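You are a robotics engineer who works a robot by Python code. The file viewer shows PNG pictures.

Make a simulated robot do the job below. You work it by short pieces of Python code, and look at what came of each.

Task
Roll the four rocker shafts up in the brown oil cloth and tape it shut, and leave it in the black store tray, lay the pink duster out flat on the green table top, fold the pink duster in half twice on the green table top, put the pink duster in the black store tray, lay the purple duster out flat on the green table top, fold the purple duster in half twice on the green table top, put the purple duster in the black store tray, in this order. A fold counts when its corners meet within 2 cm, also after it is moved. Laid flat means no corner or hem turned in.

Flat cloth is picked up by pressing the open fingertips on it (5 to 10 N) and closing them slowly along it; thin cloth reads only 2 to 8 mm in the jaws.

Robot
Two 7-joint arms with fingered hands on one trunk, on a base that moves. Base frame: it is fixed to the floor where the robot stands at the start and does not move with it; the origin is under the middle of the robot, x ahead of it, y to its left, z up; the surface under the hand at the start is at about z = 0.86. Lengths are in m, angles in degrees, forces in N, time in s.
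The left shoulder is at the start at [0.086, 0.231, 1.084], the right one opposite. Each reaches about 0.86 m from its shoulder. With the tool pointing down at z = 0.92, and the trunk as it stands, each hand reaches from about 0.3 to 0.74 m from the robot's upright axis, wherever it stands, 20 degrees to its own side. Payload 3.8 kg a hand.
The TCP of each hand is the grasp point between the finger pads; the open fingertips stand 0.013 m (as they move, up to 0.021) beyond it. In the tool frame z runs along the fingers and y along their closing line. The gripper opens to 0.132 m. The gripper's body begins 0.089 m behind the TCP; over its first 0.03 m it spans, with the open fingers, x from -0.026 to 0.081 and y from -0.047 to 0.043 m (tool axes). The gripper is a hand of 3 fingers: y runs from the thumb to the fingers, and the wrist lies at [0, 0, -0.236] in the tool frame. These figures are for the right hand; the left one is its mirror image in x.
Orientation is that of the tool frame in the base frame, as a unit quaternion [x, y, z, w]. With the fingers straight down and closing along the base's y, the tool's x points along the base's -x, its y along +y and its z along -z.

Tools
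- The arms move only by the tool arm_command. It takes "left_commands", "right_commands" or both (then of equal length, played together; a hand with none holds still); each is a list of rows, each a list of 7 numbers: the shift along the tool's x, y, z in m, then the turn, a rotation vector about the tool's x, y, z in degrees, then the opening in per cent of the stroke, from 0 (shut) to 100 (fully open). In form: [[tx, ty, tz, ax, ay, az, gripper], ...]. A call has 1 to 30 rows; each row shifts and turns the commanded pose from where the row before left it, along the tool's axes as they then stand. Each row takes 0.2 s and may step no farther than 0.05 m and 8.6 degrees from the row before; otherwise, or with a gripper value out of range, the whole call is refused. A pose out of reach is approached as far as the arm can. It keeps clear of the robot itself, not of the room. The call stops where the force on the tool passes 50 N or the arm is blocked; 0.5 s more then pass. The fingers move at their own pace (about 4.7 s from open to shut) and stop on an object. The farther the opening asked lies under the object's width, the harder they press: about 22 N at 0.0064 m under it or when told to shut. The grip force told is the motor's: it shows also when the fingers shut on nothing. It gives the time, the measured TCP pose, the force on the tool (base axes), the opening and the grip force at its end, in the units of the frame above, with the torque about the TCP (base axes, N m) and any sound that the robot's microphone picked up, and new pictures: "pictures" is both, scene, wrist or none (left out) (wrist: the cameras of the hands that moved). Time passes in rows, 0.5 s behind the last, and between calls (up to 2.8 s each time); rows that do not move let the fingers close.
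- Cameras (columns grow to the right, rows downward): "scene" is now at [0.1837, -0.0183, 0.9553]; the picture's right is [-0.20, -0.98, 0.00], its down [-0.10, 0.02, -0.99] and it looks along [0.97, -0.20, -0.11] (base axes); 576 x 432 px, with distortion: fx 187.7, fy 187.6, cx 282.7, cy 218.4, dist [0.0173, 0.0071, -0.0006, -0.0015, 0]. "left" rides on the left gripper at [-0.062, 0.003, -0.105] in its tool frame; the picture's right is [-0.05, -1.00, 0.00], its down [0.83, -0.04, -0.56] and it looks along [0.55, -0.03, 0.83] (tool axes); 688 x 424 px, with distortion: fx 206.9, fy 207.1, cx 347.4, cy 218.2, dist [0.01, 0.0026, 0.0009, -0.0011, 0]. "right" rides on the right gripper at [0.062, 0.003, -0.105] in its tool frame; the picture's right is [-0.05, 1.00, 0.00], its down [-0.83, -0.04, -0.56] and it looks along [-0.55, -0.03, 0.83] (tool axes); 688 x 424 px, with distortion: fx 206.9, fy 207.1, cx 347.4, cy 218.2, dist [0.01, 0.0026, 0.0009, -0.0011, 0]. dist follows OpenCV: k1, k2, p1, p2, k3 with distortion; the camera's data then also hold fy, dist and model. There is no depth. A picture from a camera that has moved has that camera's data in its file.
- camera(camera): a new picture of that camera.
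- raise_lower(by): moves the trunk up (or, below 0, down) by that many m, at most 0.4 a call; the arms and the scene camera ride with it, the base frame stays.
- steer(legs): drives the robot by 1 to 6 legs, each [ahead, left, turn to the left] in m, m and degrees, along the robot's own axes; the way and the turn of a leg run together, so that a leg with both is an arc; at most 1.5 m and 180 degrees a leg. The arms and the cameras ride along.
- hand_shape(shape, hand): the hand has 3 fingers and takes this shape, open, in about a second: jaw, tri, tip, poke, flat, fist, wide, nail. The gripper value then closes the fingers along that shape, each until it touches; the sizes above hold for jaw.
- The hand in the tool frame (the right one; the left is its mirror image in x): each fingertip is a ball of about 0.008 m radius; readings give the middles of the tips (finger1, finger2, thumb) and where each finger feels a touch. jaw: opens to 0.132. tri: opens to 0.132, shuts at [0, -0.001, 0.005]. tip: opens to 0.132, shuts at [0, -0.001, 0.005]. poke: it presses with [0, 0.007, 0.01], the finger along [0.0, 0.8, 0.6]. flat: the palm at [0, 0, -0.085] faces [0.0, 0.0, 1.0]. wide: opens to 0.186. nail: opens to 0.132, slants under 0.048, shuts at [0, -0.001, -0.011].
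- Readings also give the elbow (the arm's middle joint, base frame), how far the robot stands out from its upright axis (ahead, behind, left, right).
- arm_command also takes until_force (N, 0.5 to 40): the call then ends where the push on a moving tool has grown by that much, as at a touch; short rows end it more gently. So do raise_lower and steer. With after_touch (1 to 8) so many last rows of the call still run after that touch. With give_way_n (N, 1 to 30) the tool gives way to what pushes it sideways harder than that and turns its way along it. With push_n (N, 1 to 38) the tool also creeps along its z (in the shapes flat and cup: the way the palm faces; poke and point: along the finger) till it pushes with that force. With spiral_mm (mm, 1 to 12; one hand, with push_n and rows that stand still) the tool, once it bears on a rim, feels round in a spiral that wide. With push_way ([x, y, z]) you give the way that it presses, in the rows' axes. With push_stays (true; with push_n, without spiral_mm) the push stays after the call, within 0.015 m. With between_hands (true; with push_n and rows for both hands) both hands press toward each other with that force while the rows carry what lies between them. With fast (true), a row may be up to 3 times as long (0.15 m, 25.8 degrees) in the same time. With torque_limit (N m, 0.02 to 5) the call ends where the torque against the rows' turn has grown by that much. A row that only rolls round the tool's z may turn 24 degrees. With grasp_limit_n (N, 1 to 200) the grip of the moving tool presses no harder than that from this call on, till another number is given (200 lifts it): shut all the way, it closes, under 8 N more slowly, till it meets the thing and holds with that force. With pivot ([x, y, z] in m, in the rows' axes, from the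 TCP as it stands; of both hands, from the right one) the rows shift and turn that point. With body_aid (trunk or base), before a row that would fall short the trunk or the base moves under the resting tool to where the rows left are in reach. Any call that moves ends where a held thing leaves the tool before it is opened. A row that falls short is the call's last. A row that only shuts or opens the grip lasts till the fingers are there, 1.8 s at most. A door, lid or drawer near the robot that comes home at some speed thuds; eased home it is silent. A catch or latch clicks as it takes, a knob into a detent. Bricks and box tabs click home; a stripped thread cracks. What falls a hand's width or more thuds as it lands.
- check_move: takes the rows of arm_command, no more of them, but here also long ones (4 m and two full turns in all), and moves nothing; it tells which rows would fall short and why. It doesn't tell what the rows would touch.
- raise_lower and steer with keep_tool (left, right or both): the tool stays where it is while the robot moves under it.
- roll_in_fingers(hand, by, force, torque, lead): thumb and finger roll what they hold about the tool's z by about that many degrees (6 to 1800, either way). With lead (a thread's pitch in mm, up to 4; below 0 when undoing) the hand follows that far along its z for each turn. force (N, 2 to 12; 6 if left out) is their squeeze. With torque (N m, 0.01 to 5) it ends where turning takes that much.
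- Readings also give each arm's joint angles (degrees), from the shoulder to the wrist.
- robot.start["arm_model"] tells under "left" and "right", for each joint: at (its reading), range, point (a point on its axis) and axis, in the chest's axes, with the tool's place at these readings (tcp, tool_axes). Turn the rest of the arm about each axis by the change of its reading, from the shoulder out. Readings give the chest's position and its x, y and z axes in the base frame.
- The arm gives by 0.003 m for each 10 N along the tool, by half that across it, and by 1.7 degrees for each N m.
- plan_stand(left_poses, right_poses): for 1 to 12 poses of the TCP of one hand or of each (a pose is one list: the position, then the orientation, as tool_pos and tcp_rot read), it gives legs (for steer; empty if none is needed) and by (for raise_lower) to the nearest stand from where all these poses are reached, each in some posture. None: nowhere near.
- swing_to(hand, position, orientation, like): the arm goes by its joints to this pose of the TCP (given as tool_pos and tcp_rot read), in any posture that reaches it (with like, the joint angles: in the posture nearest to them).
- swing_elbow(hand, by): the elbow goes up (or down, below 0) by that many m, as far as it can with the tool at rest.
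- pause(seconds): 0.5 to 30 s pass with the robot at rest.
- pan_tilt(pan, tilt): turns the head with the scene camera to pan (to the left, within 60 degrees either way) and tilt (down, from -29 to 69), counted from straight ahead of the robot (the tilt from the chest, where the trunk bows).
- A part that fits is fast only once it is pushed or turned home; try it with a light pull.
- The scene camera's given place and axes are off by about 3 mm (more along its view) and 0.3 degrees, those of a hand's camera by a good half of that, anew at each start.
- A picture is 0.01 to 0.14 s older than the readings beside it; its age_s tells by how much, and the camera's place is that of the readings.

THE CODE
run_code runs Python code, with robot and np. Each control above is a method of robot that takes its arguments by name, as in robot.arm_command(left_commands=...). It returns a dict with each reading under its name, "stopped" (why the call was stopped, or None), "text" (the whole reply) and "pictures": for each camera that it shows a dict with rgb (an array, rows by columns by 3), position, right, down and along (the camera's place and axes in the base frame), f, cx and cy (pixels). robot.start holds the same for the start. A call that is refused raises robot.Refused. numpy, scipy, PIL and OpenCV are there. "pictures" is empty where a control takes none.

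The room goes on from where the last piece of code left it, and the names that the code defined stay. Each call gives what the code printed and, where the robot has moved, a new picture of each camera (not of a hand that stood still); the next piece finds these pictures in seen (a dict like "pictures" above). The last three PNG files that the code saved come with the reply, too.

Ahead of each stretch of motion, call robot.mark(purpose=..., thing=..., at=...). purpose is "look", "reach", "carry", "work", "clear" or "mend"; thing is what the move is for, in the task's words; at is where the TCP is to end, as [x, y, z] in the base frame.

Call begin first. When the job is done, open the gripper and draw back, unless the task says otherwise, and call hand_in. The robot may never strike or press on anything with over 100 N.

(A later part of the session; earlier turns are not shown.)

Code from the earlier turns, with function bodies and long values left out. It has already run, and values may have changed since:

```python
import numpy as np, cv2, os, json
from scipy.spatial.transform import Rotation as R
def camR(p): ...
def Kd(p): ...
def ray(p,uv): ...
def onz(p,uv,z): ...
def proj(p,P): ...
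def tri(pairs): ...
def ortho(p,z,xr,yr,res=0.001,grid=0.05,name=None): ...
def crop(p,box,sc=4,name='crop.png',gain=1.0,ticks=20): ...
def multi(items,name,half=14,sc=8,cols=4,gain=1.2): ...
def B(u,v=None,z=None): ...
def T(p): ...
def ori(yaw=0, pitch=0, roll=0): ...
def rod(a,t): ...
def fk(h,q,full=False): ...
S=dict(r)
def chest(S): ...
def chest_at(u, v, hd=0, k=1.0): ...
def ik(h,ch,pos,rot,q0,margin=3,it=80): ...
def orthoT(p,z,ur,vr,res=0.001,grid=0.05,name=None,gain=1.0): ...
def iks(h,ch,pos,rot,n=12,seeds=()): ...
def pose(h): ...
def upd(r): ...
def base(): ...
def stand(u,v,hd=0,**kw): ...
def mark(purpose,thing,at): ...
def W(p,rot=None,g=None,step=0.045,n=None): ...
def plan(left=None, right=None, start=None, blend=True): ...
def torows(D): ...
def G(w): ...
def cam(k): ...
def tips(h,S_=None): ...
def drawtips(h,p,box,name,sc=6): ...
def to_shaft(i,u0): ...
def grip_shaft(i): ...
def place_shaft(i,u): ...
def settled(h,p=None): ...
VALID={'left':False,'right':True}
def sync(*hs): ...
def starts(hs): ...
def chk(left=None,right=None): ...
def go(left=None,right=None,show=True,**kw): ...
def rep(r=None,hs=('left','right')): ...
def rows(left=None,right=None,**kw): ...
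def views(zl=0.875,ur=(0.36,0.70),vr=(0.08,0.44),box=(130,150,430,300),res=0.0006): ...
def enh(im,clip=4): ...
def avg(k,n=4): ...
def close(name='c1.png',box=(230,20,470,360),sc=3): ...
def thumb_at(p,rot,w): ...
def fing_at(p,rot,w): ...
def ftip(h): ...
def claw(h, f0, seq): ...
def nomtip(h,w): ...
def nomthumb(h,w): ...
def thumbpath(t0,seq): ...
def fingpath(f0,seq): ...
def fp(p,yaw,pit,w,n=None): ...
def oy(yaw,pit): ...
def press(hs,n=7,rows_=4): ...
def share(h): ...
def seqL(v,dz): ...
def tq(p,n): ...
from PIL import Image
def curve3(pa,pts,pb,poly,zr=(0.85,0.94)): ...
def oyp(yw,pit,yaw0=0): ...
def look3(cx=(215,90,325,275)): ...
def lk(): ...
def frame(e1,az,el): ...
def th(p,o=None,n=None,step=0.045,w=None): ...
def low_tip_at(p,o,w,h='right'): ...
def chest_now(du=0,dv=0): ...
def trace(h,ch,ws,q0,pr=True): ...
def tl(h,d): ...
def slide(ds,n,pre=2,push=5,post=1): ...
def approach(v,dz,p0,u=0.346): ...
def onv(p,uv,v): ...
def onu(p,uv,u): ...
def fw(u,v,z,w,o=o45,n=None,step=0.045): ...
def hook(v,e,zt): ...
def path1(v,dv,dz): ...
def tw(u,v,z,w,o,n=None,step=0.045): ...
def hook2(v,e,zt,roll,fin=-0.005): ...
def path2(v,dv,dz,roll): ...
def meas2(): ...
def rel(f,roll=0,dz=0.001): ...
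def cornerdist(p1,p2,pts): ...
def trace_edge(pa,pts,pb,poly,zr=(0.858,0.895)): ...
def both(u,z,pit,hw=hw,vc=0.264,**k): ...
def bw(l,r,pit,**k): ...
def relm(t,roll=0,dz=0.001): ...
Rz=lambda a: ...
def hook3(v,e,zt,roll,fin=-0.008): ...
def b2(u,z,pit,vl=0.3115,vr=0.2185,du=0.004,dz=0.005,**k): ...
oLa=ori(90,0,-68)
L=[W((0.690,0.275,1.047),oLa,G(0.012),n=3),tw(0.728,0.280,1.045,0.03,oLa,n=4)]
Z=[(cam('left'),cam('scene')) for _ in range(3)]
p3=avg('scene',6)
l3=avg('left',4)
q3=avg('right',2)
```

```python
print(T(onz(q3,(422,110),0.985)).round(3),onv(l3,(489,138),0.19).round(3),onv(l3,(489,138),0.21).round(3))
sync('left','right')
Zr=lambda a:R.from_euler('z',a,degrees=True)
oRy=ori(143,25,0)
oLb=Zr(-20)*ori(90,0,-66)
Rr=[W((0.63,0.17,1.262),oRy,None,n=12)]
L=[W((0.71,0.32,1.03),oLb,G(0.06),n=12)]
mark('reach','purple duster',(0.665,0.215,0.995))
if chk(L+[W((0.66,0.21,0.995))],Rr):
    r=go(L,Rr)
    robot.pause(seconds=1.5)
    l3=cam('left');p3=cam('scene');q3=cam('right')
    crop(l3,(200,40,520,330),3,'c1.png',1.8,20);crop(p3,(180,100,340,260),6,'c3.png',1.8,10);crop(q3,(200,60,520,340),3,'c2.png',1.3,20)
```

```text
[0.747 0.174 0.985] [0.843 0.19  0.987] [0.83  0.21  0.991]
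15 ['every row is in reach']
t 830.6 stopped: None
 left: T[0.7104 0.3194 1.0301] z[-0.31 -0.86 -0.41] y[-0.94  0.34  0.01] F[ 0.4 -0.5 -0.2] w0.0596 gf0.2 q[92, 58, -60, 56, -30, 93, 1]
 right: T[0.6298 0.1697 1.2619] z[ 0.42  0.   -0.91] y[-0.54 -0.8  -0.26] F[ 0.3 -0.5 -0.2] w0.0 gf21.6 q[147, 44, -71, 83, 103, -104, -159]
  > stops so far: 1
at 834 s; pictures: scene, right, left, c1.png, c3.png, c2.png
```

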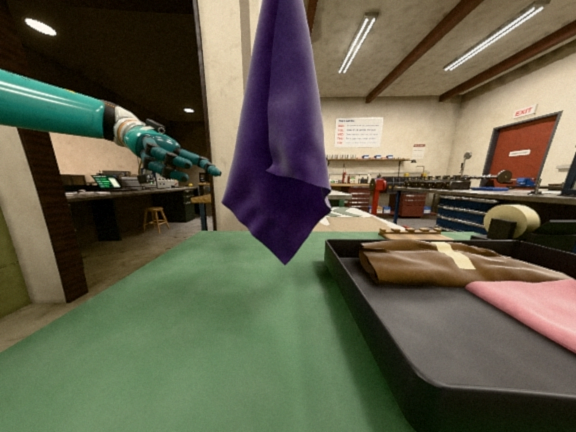

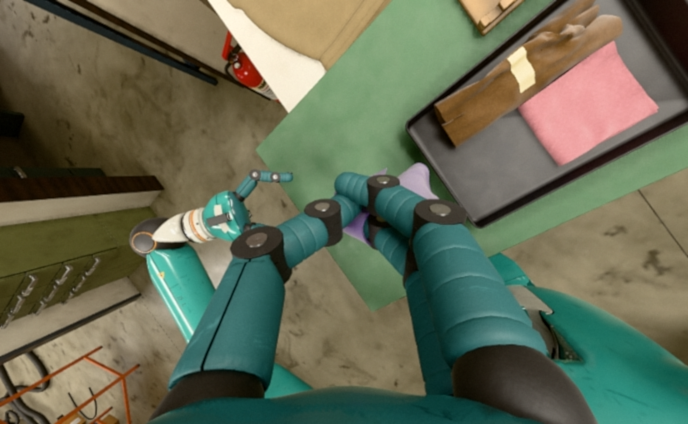

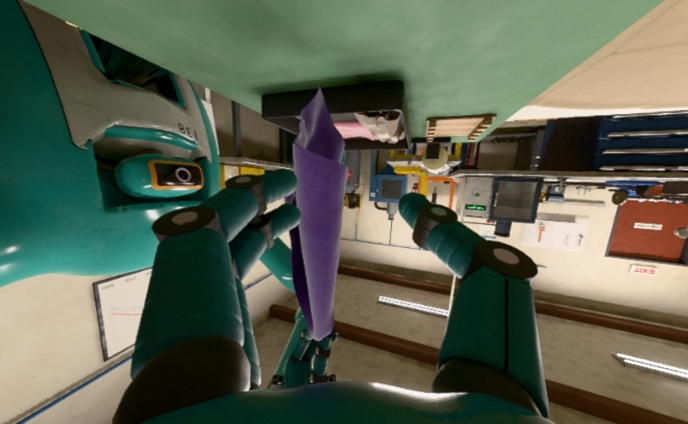

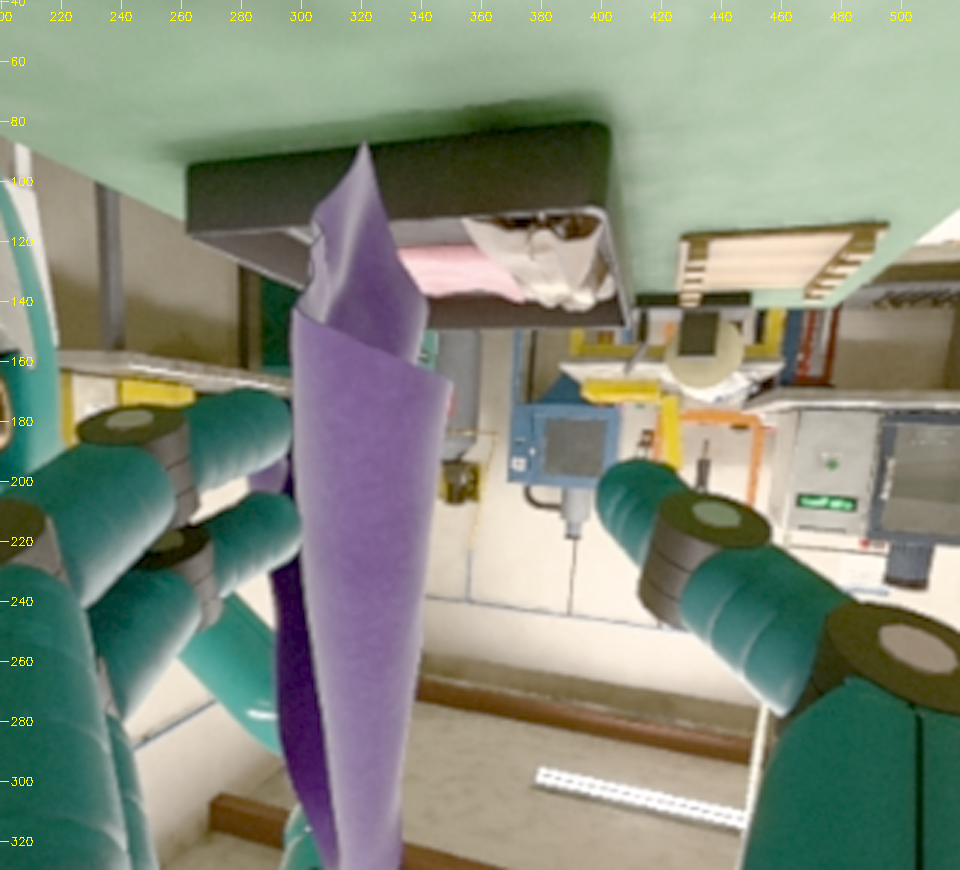

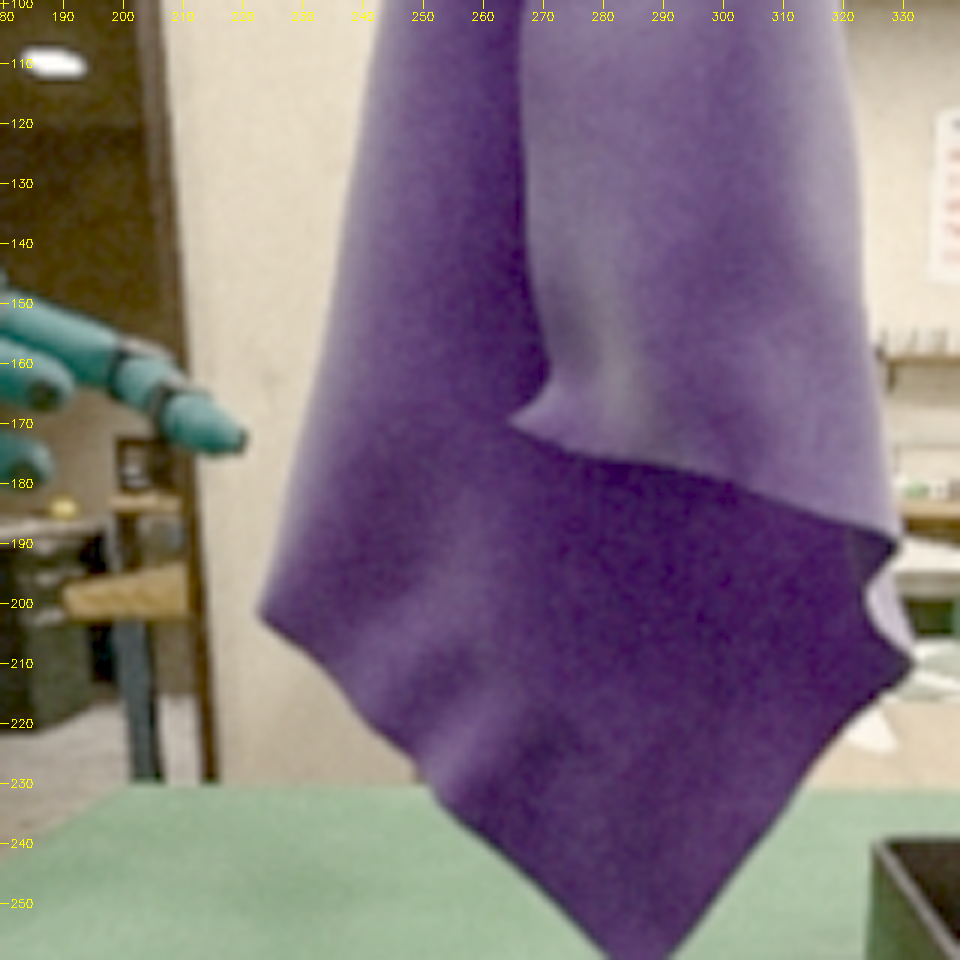

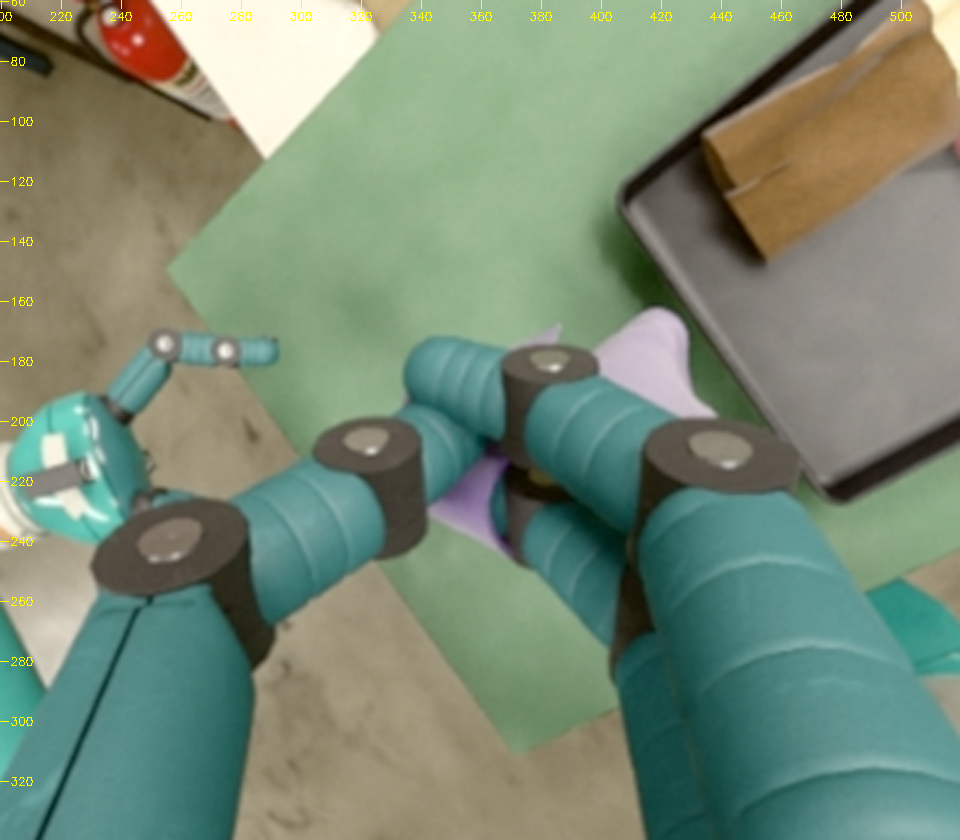

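```python
l3=cam('left');p3=cam('scene');q3=cam('right')
for n,pr in {'B':[(p3,(264.5,170)),(l3,(282.5,198))],'E':[(p3,(222.5,201)),(l3,(298,142))],'D':[(l3,(350,167)),(q3,(386,167))],'C':[(p3,(285,264)),(l3,(321,87))],'Bhem':[(p3,(267,130)),(l3,(291,252))],'Bhem2':[(p3,(270.5,160)),(l3,(290,215))]}.items():
    x,e=tri(pr);print(n,T(x).round(4),e)
crop(l3,(260,120,370,300),6,'c1.png',2.0,10);crop(p3,(215,110,340,230),8,'c3.png',2.0,10)
```

```text
B [0.5757 0.1934 1.0352] [0.007, 0.007]
E [0.6433 0.2655 0.9839] [0.0005, 0.0005]
D [0.6539 0.1585 0.9954] [0.0038, 0.0038]
C [0.6142 0.1672 0.8942] [0.0016, 0.0016]
Bhem [0.6044 0.2008 1.0944] [0.0189, 0.0189]
Bhem2 [0.5875 0.1894 1.0526] [0.0126, 0.0126]
at 834 s; pictures: c1.png, c3.png
```

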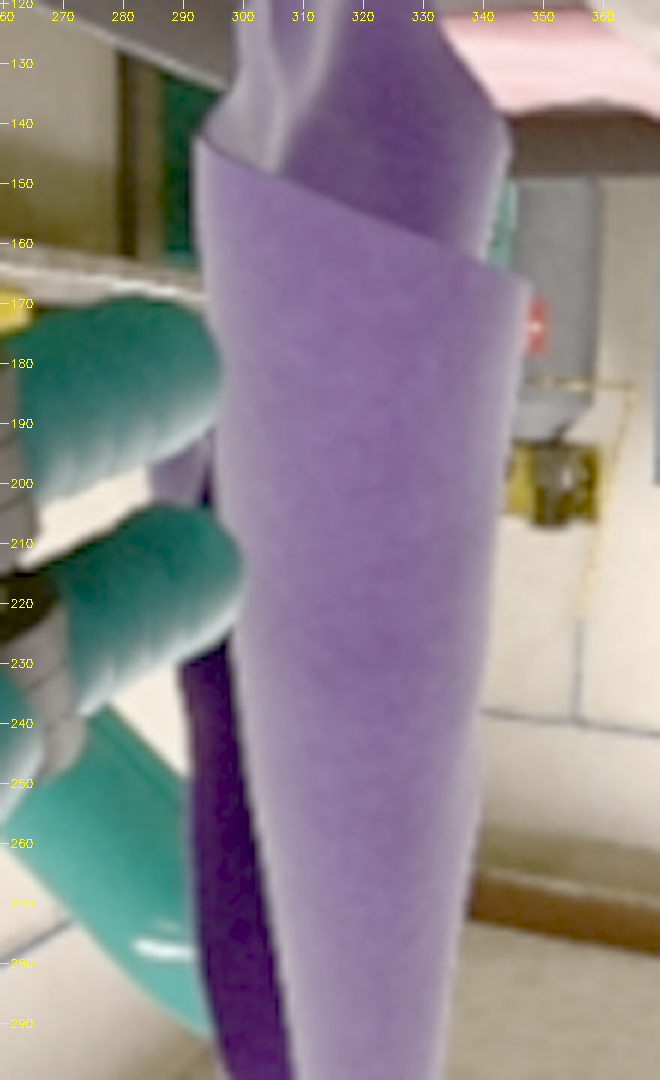

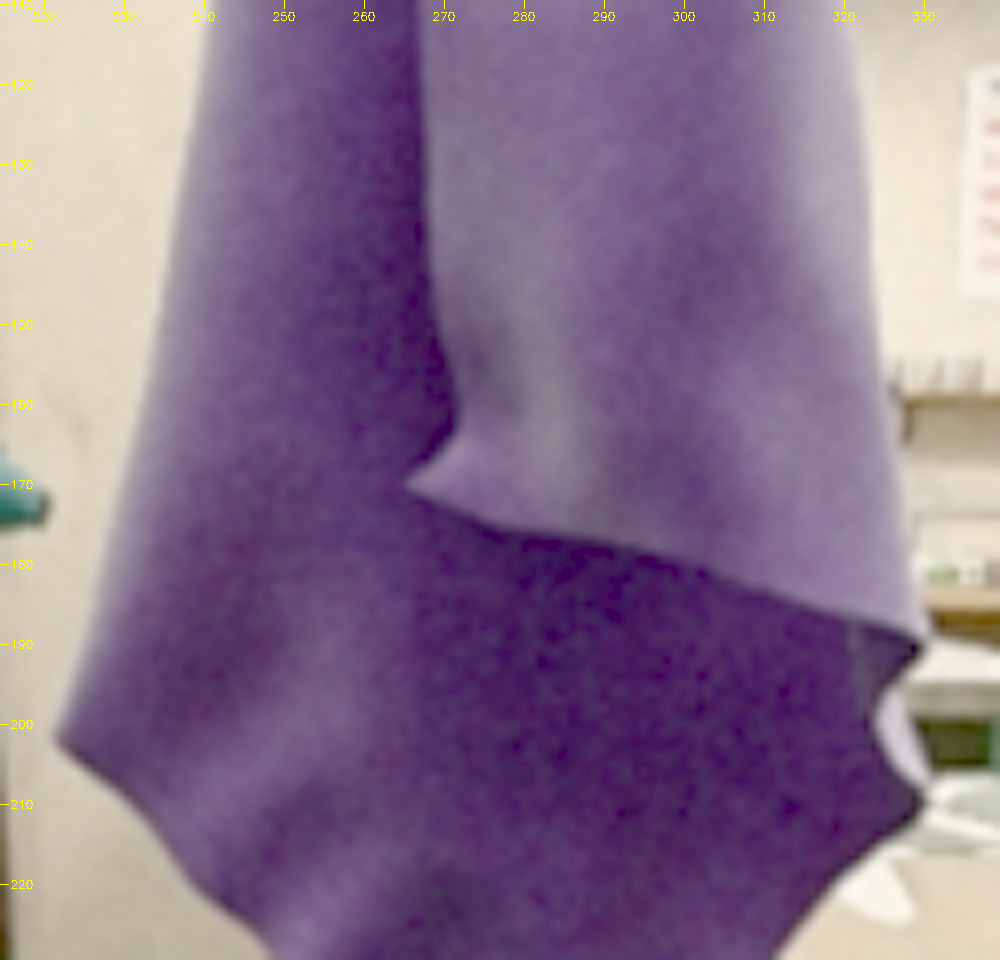

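```python
sync('left','right')
oRz=Zr(-33)*oRy
oLc=Zr(10)*ori(90,0,-72)
Rr=[W((0.67,0.165,1.262),oRz,None,n=10)]
L=[W((0.66,0.325,1.05),Zr(-5)*ori(90,0,-70),G(0.045),n=5),W((0.622,0.285,1.058),oLc,G(0.036),n=5)]
if chk(L+[W((0.64,0.205,1.04))],Rr):
    r=go(L,Rr)
    robot.pause(seconds=2.0)
    l3=cam('left');p3=cam('scene');q3=cam('right')
    crop(l3,(240,90,460,300),5,'c1.png',2.0,10);crop(p3,(190,110,320,240),8,'c3.png',2.0,10)
```

```text
12 ['every row is in reach']
t 836.6 stopped: None
 left: T[0.622  0.2855 1.0578] z[ 0.17 -0.94 -0.31] y[-0.98 -0.18 -0.  ] F[ 0.2 -0.3 -0.3] w0.0359 gf0.2 q[73, 89, -52, 117, -22, 35, 18]
 right: T[0.6698 0.165  1.262 ] z[ 0.36 -0.24 -0.9 ] y[-0.89 -0.37 -0.26] F[ 0.2 -0.9 -0.5] w0.0 gf22.2 q[150, 32, -80, 61, 100, -112, -140]
  > stops so far: 1
at 839 s; pictures: scene, right, left, c1.png, c3.png
```

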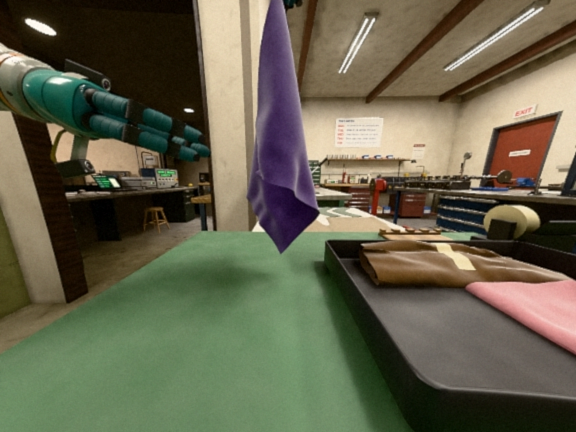

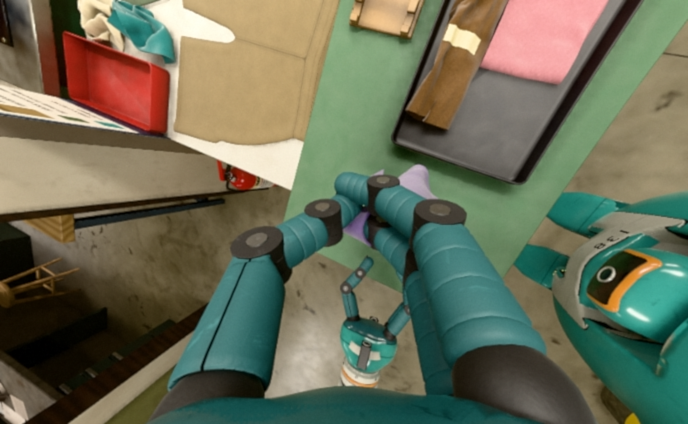

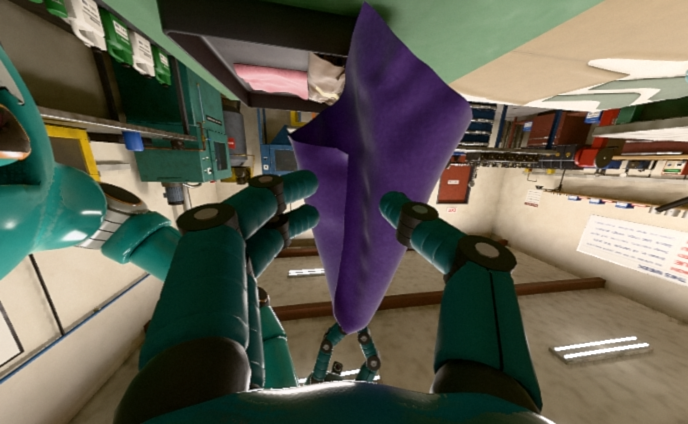

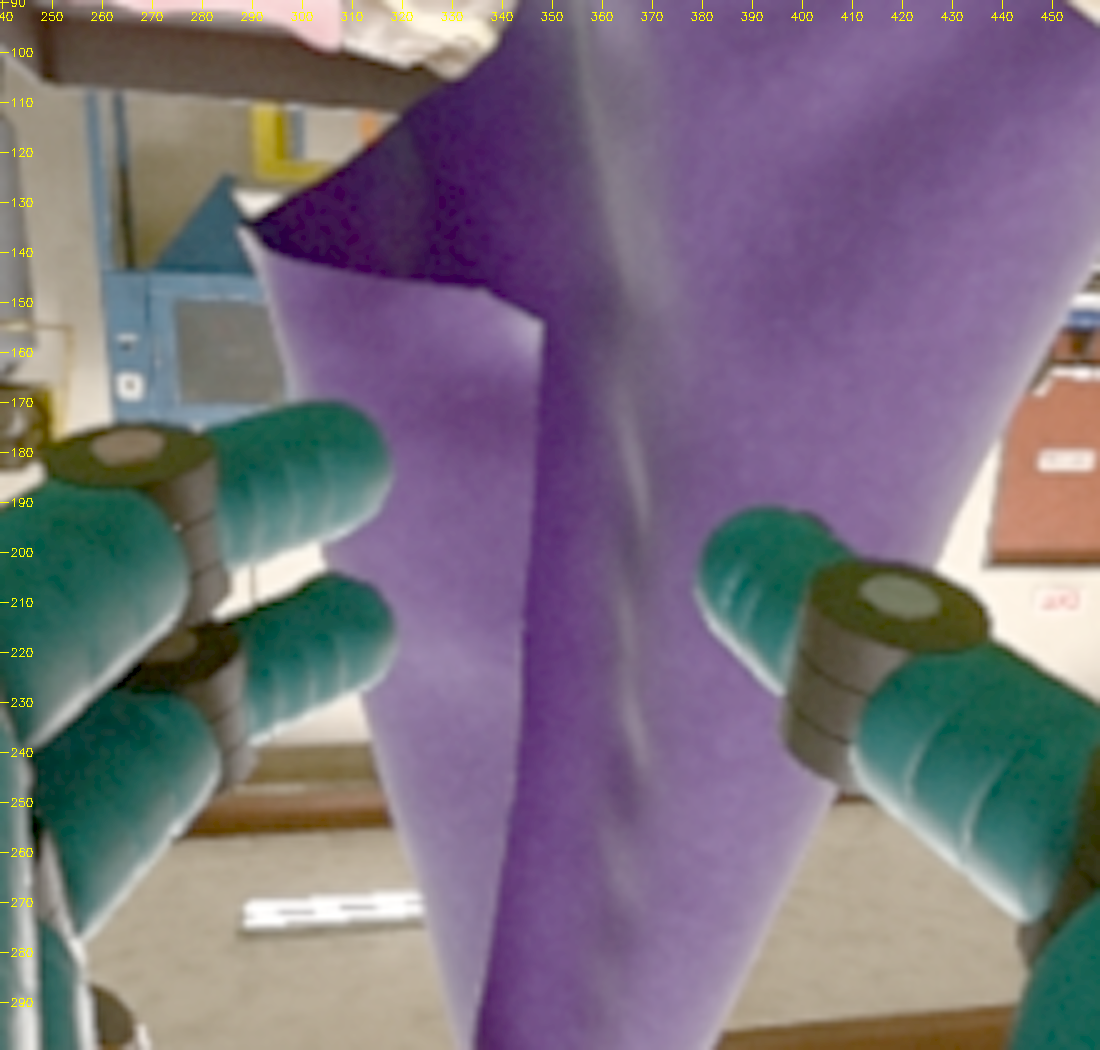

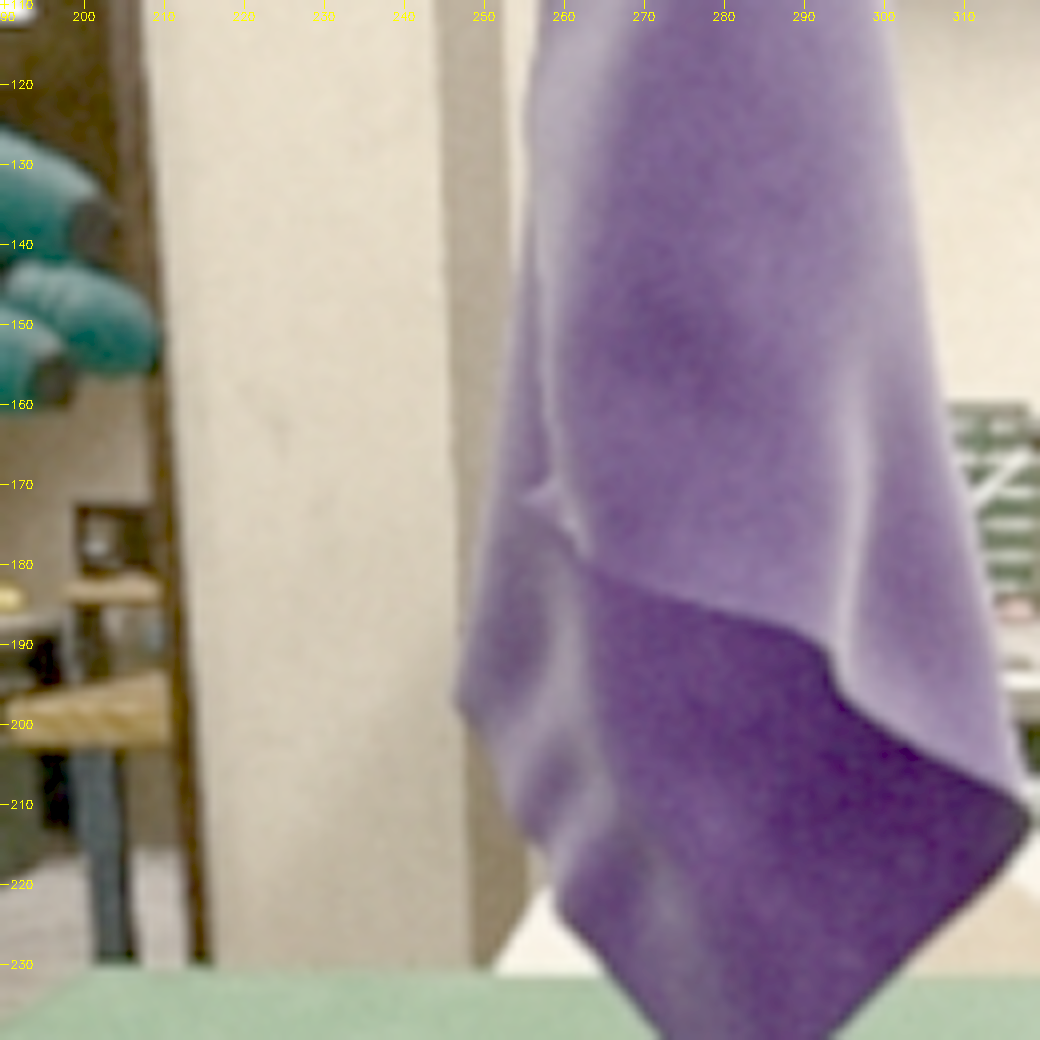

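```python
l3=avg('left',3);p3=avg('scene',3)
def epi(pa,uv,pb,ds):
    d=ray(pa,uv)[0];return [(T(pa['position']+d*s).round(3),proj(pb,pa['position']+d*s).round(1)) for s in ds]
for n,uv in {'tip':(348,154),'bend':(337,147),'hem':(345.5,200)}.items():
    print(n);[print('  ',a) for a in epi(l3,uv,p3,np.arange(0.17,0.23,0.01))]
crop(p3,(240,140,290,200),16,'c3.png',2.0,5)
```

```text
tip
   (array([0.632, 0.235, 1.027]), array([238.8, 173.1]))
   (array([0.633, 0.225, 1.027]), array([245.8, 173.4]))
   (array([0.635, 0.216, 1.027]), array([252.8, 173.6]))
   (array([0.637, 0.206, 1.027]), array([259.7, 173.8]))
   (array([0.639, 0.196, 1.026]), array([266.4, 174. ]))
   (array([0.641, 0.186, 1.026]), array([273.1, 174.3]))
bend
   (array([0.623, 0.234, 1.023]), array([238.4, 176.4]))
   (array([0.624, 0.224, 1.022]), array([245.7, 176.9]))
   (array([0.626, 0.214, 1.021]), array([252.9, 177.3]))
   (array([0.627, 0.204, 1.021]), array([259.9, 177.7]))
   (array([0.629, 0.194, 1.02 ]), array([266.9, 178.1]))
   (array([0.63 , 0.184, 1.02 ]), array([273.8, 178.5]))
hem
   (array([0.631, 0.238, 1.063]), array([235.3, 146.5]))
   (array([0.632, 0.228, 1.065]), array([242.4, 145.4]))
   (array([0.634, 0.219, 1.067]), array([249.4, 144.2]))
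   (array([0.636, 0.209, 1.069]), array([256.4, 143.1]))
   (array([0.638, 0.199, 1.071]), array([263.3, 142. ]))
   (array([0.64 , 0.19 , 1.073]), array([270.1, 140.8]))
at 839 s; pictures: c3.png
```

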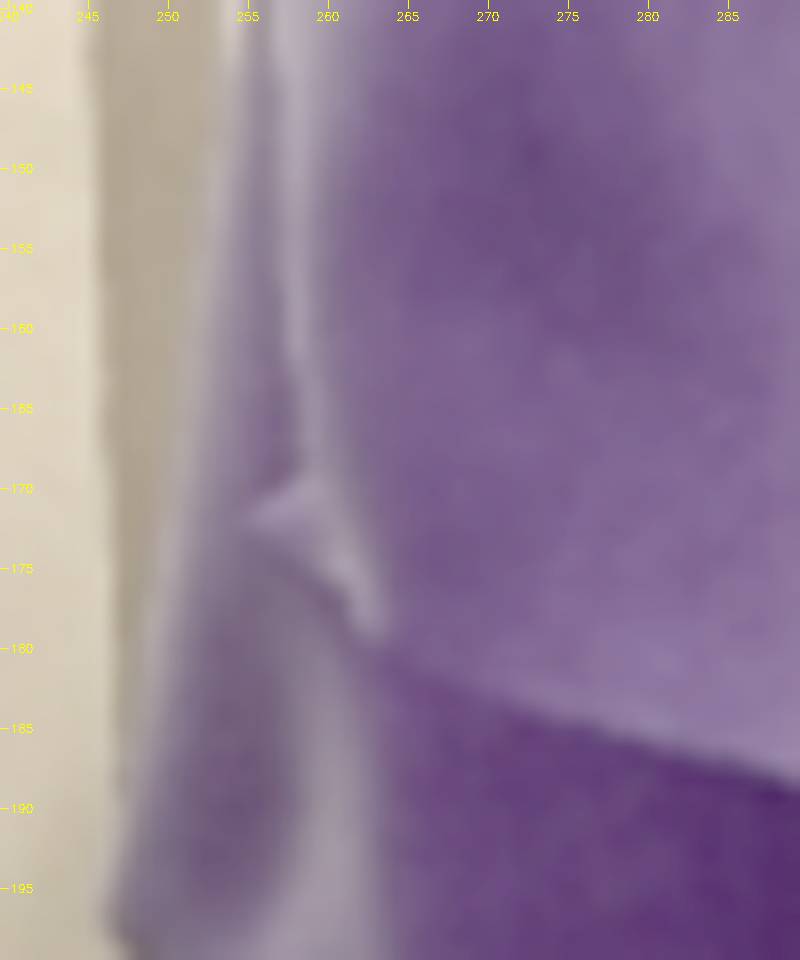

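```python
sync('left','right')
oLb=Zr(-15)*ori(90,0,-62)
Rr=[W((0.635,0.17,1.262),Zr(-8)*oRy,None,n=10)]
L=[W((0.655,0.345,1.04),Zr(-5)*ori(90,0,-66),G(0.05),n=5),W((0.680,0.325,1.022),oLb,G(0.05),n=5)]
mark('reach','purple duster',(0.66,0.245,0.995))
if chk(L+[W((0.66,0.245,0.99))],Rr):
    r=go(L,Rr)
    robot.pause(seconds=1.5)
    l3=cam('left');p3=cam('scene');q3=cam('right')
    crop(l3,(240,90,460,300),5,'c1.png',2.0,10);crop(p3,(170,130,300,250),8,'c3.png',2.0,10)
```

```text
12 ['every row is in reach']
t 841.6 stopped: None
 left: T[0.6799 0.3244 1.0221] z[-0.24 -0.85 -0.47] y[-0.96  0.27  0.01] F[ 0.2 -0.2  0. ] w0.0496 gf0.1 q[86, 68, -58, 75, -32, 82, 8]
 right: T[0.6353 0.1702 1.2623] z[ 0.41 -0.06 -0.91] y[-0.65 -0.72 -0.25] F[ 0.5 -0.8 -0.2] w0.0 gf22.3 q[148, 41, -73, 79, 103, -106, -154]
  > stops so far: 1
at 845 s; pictures: scene, right, left, c1.png, c3.png
```

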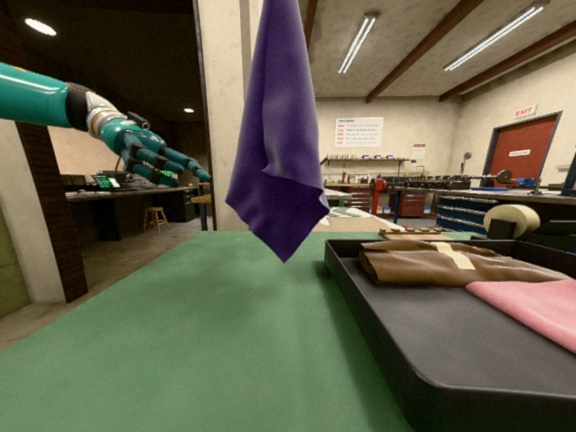

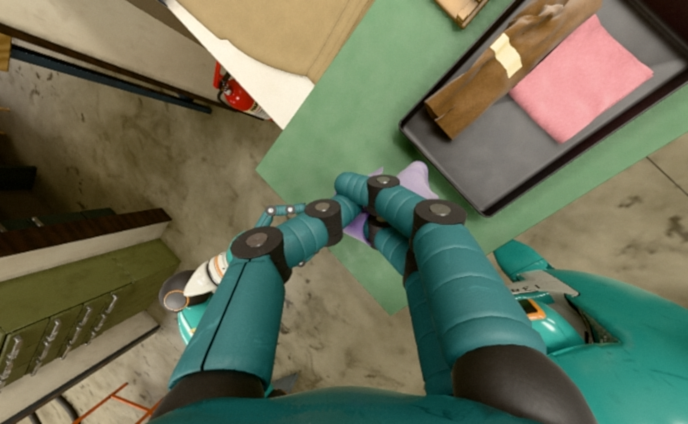

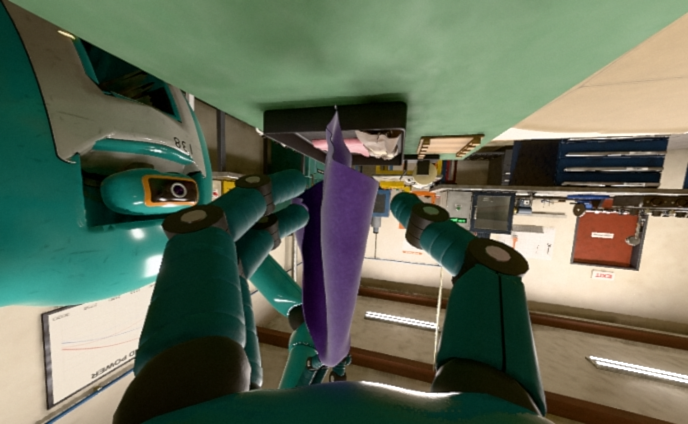

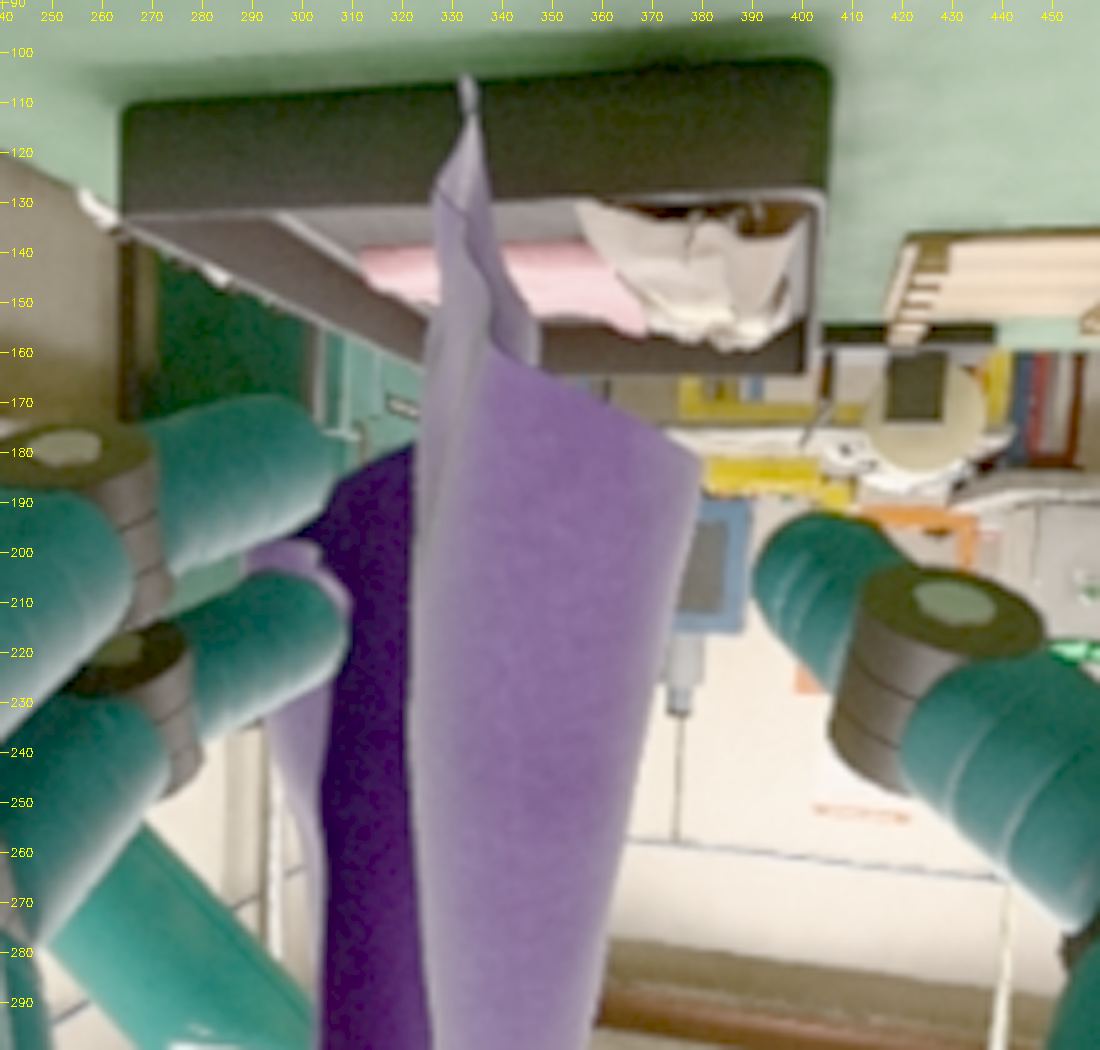

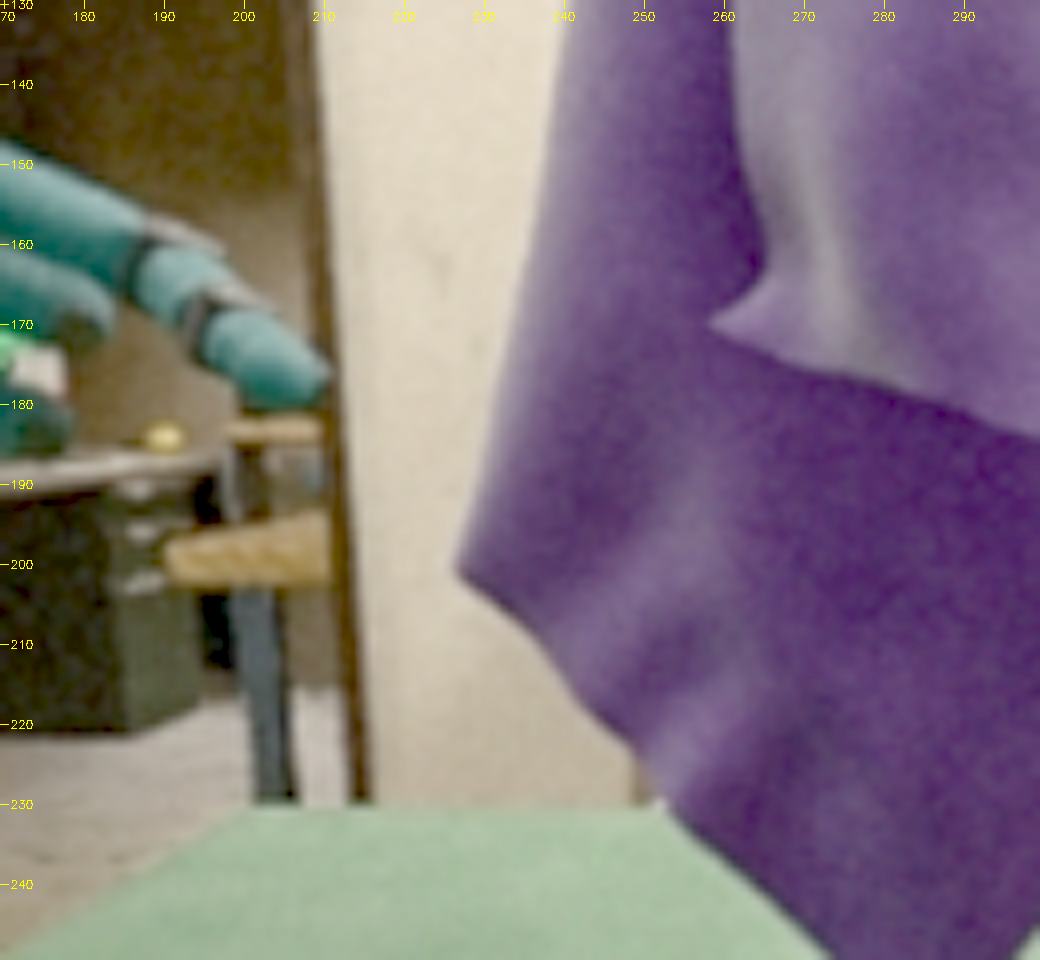

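```python
x,e=tri([(p3,(226.5,200.5)),(l3,(337,159))]);E=T(x);print(E,e)
dirh=np.array([-0.2,-0.98,0])
tgt=E+dirh*0.018+[0,-0.003,0.006]
L=[W(tgt+[0.006,0.03,0.008],oLb,G(0.04),n=4),W(tgt,oLb,G(0.034),n=4),W(None,None,0,n=7),W(None,None,0,n=2)]
r=go(L,None)
l3=cam('left');p3=cam('scene')
crop(l3,(240,90,460,300),5,'c1.png',2.0,10);crop(p3,(170,130,300,250),8,'c3.png',2.0,10)
```

```text
[0.65311491 0.26218007 0.98392439] [0.0003, 0.0003]
t 851.3 stopped: None
 left: T[0.6489 0.2419 0.9894] z[-0.24 -0.85 -0.47] y[-0.96  0.26  0.  ] F[ 0.2  0.  -0.3] w0.0 gf22.1 q[86, 65, -61, 89, -35, 66, 13]
  > stops so far: 1
at 851 s; pictures: scene, left, c1.png, c3.png
```

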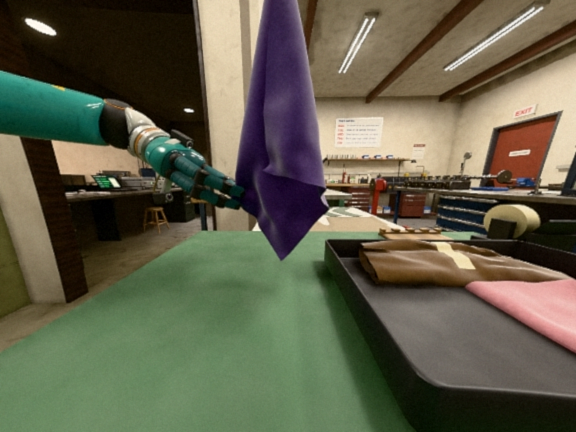

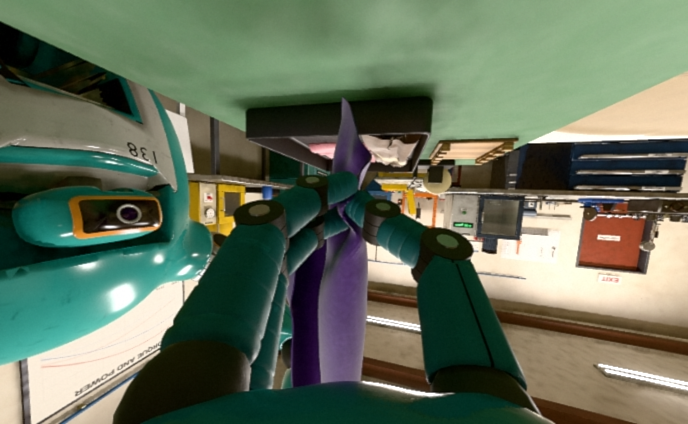

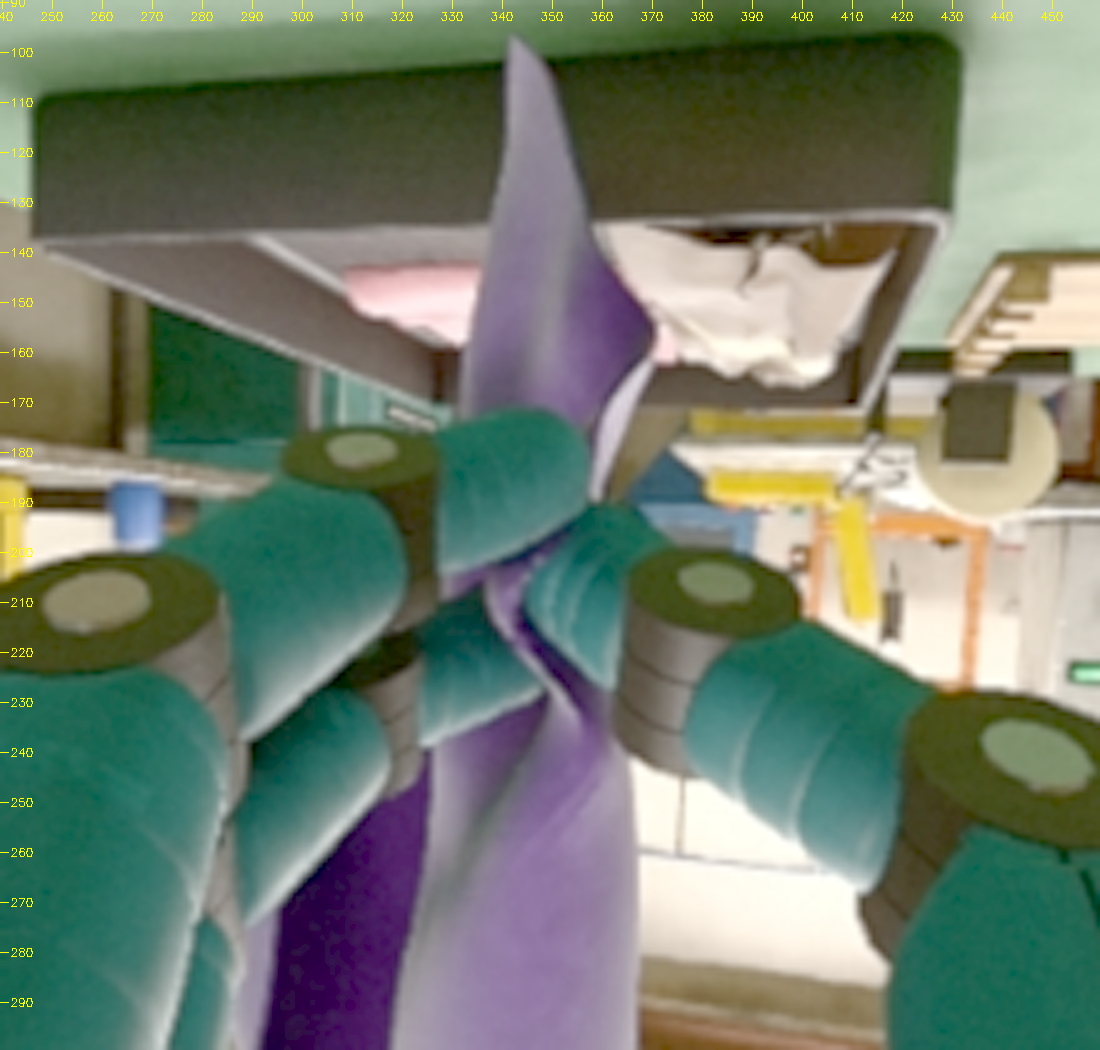

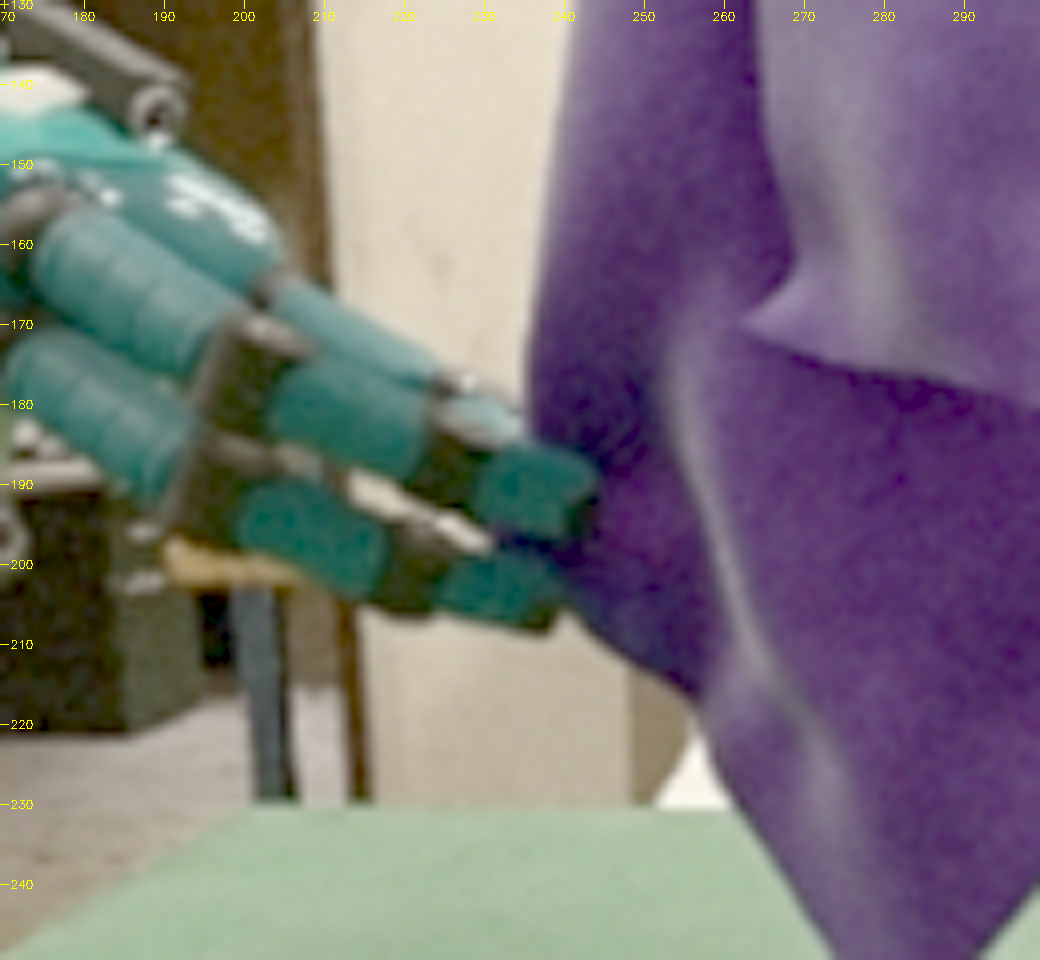

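```python
sync('left','right')
Rr=[W((0.62,0.11,1.24),ori(115,25),None,n=7),W((0.60,0.039,1.20),ori(90,25),None,n=7)]
L=[W((0.63,0.275,1.03),ori(85,12,-36),None,n=7),W((0.596,0.293,1.125),ori(90,25,-8),None,n=7)]
mark('work','purple duster',(0.33,0.137,1.20))
if chk(L,Rr):
    r=go(L,Rr)
    p3=cam('scene');crop(p3,(150,20,420,270),4,'c3.png',2.0,20)
    b0=base();d1=(-0.13,0.025);d2=(-0.115-b0[0][0]+0.13,0.264-b0[0][1]-0.025)
    r=upd(robot.steer(legs=[[d1[0],d1[1],0],[float(d2[0]),float(d2[1]),0]]));print(r['stopped'],base());VALID['left']=VALID['right']=False;sync('left','right')
    print(pose('left')[0],pose('right')[0])
    p3=cam('scene');crop(p3,(150,20,420,310),4,'c1.png',2.0,20)
```

```text
14 ['every row is in reach']
t 854.7 stopped: None
 left: T[0.5953 0.2925 1.1252] z[ 0.43 -0.12 -0.9 ] y[-0.9  -0.06 -0.42] F[ 0.1 -0.6 -0.7] w0.0 gf22.4 q[130, 75, -72, 124, -79, 84, 83]
 right: T[0.6001 0.0387 1.1991] z[ 0.43  0.   -0.9 ] y[-0.9  -0.01 -0.43] F[ 0.5 -0.5  0. ] w0.0 gf22.3 q[142, 70, -74, 112, 107, -96, -105]
  > stops so far: 1
None (array([-0.104 ,  0.2654]), np.float64(0.1))
[0.33713938 0.38783926 1.1246    ] [0.3406578  0.13386229 1.1993    ]
at 861 s; pictures: scene, right, left, c3.png, c1.png
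```

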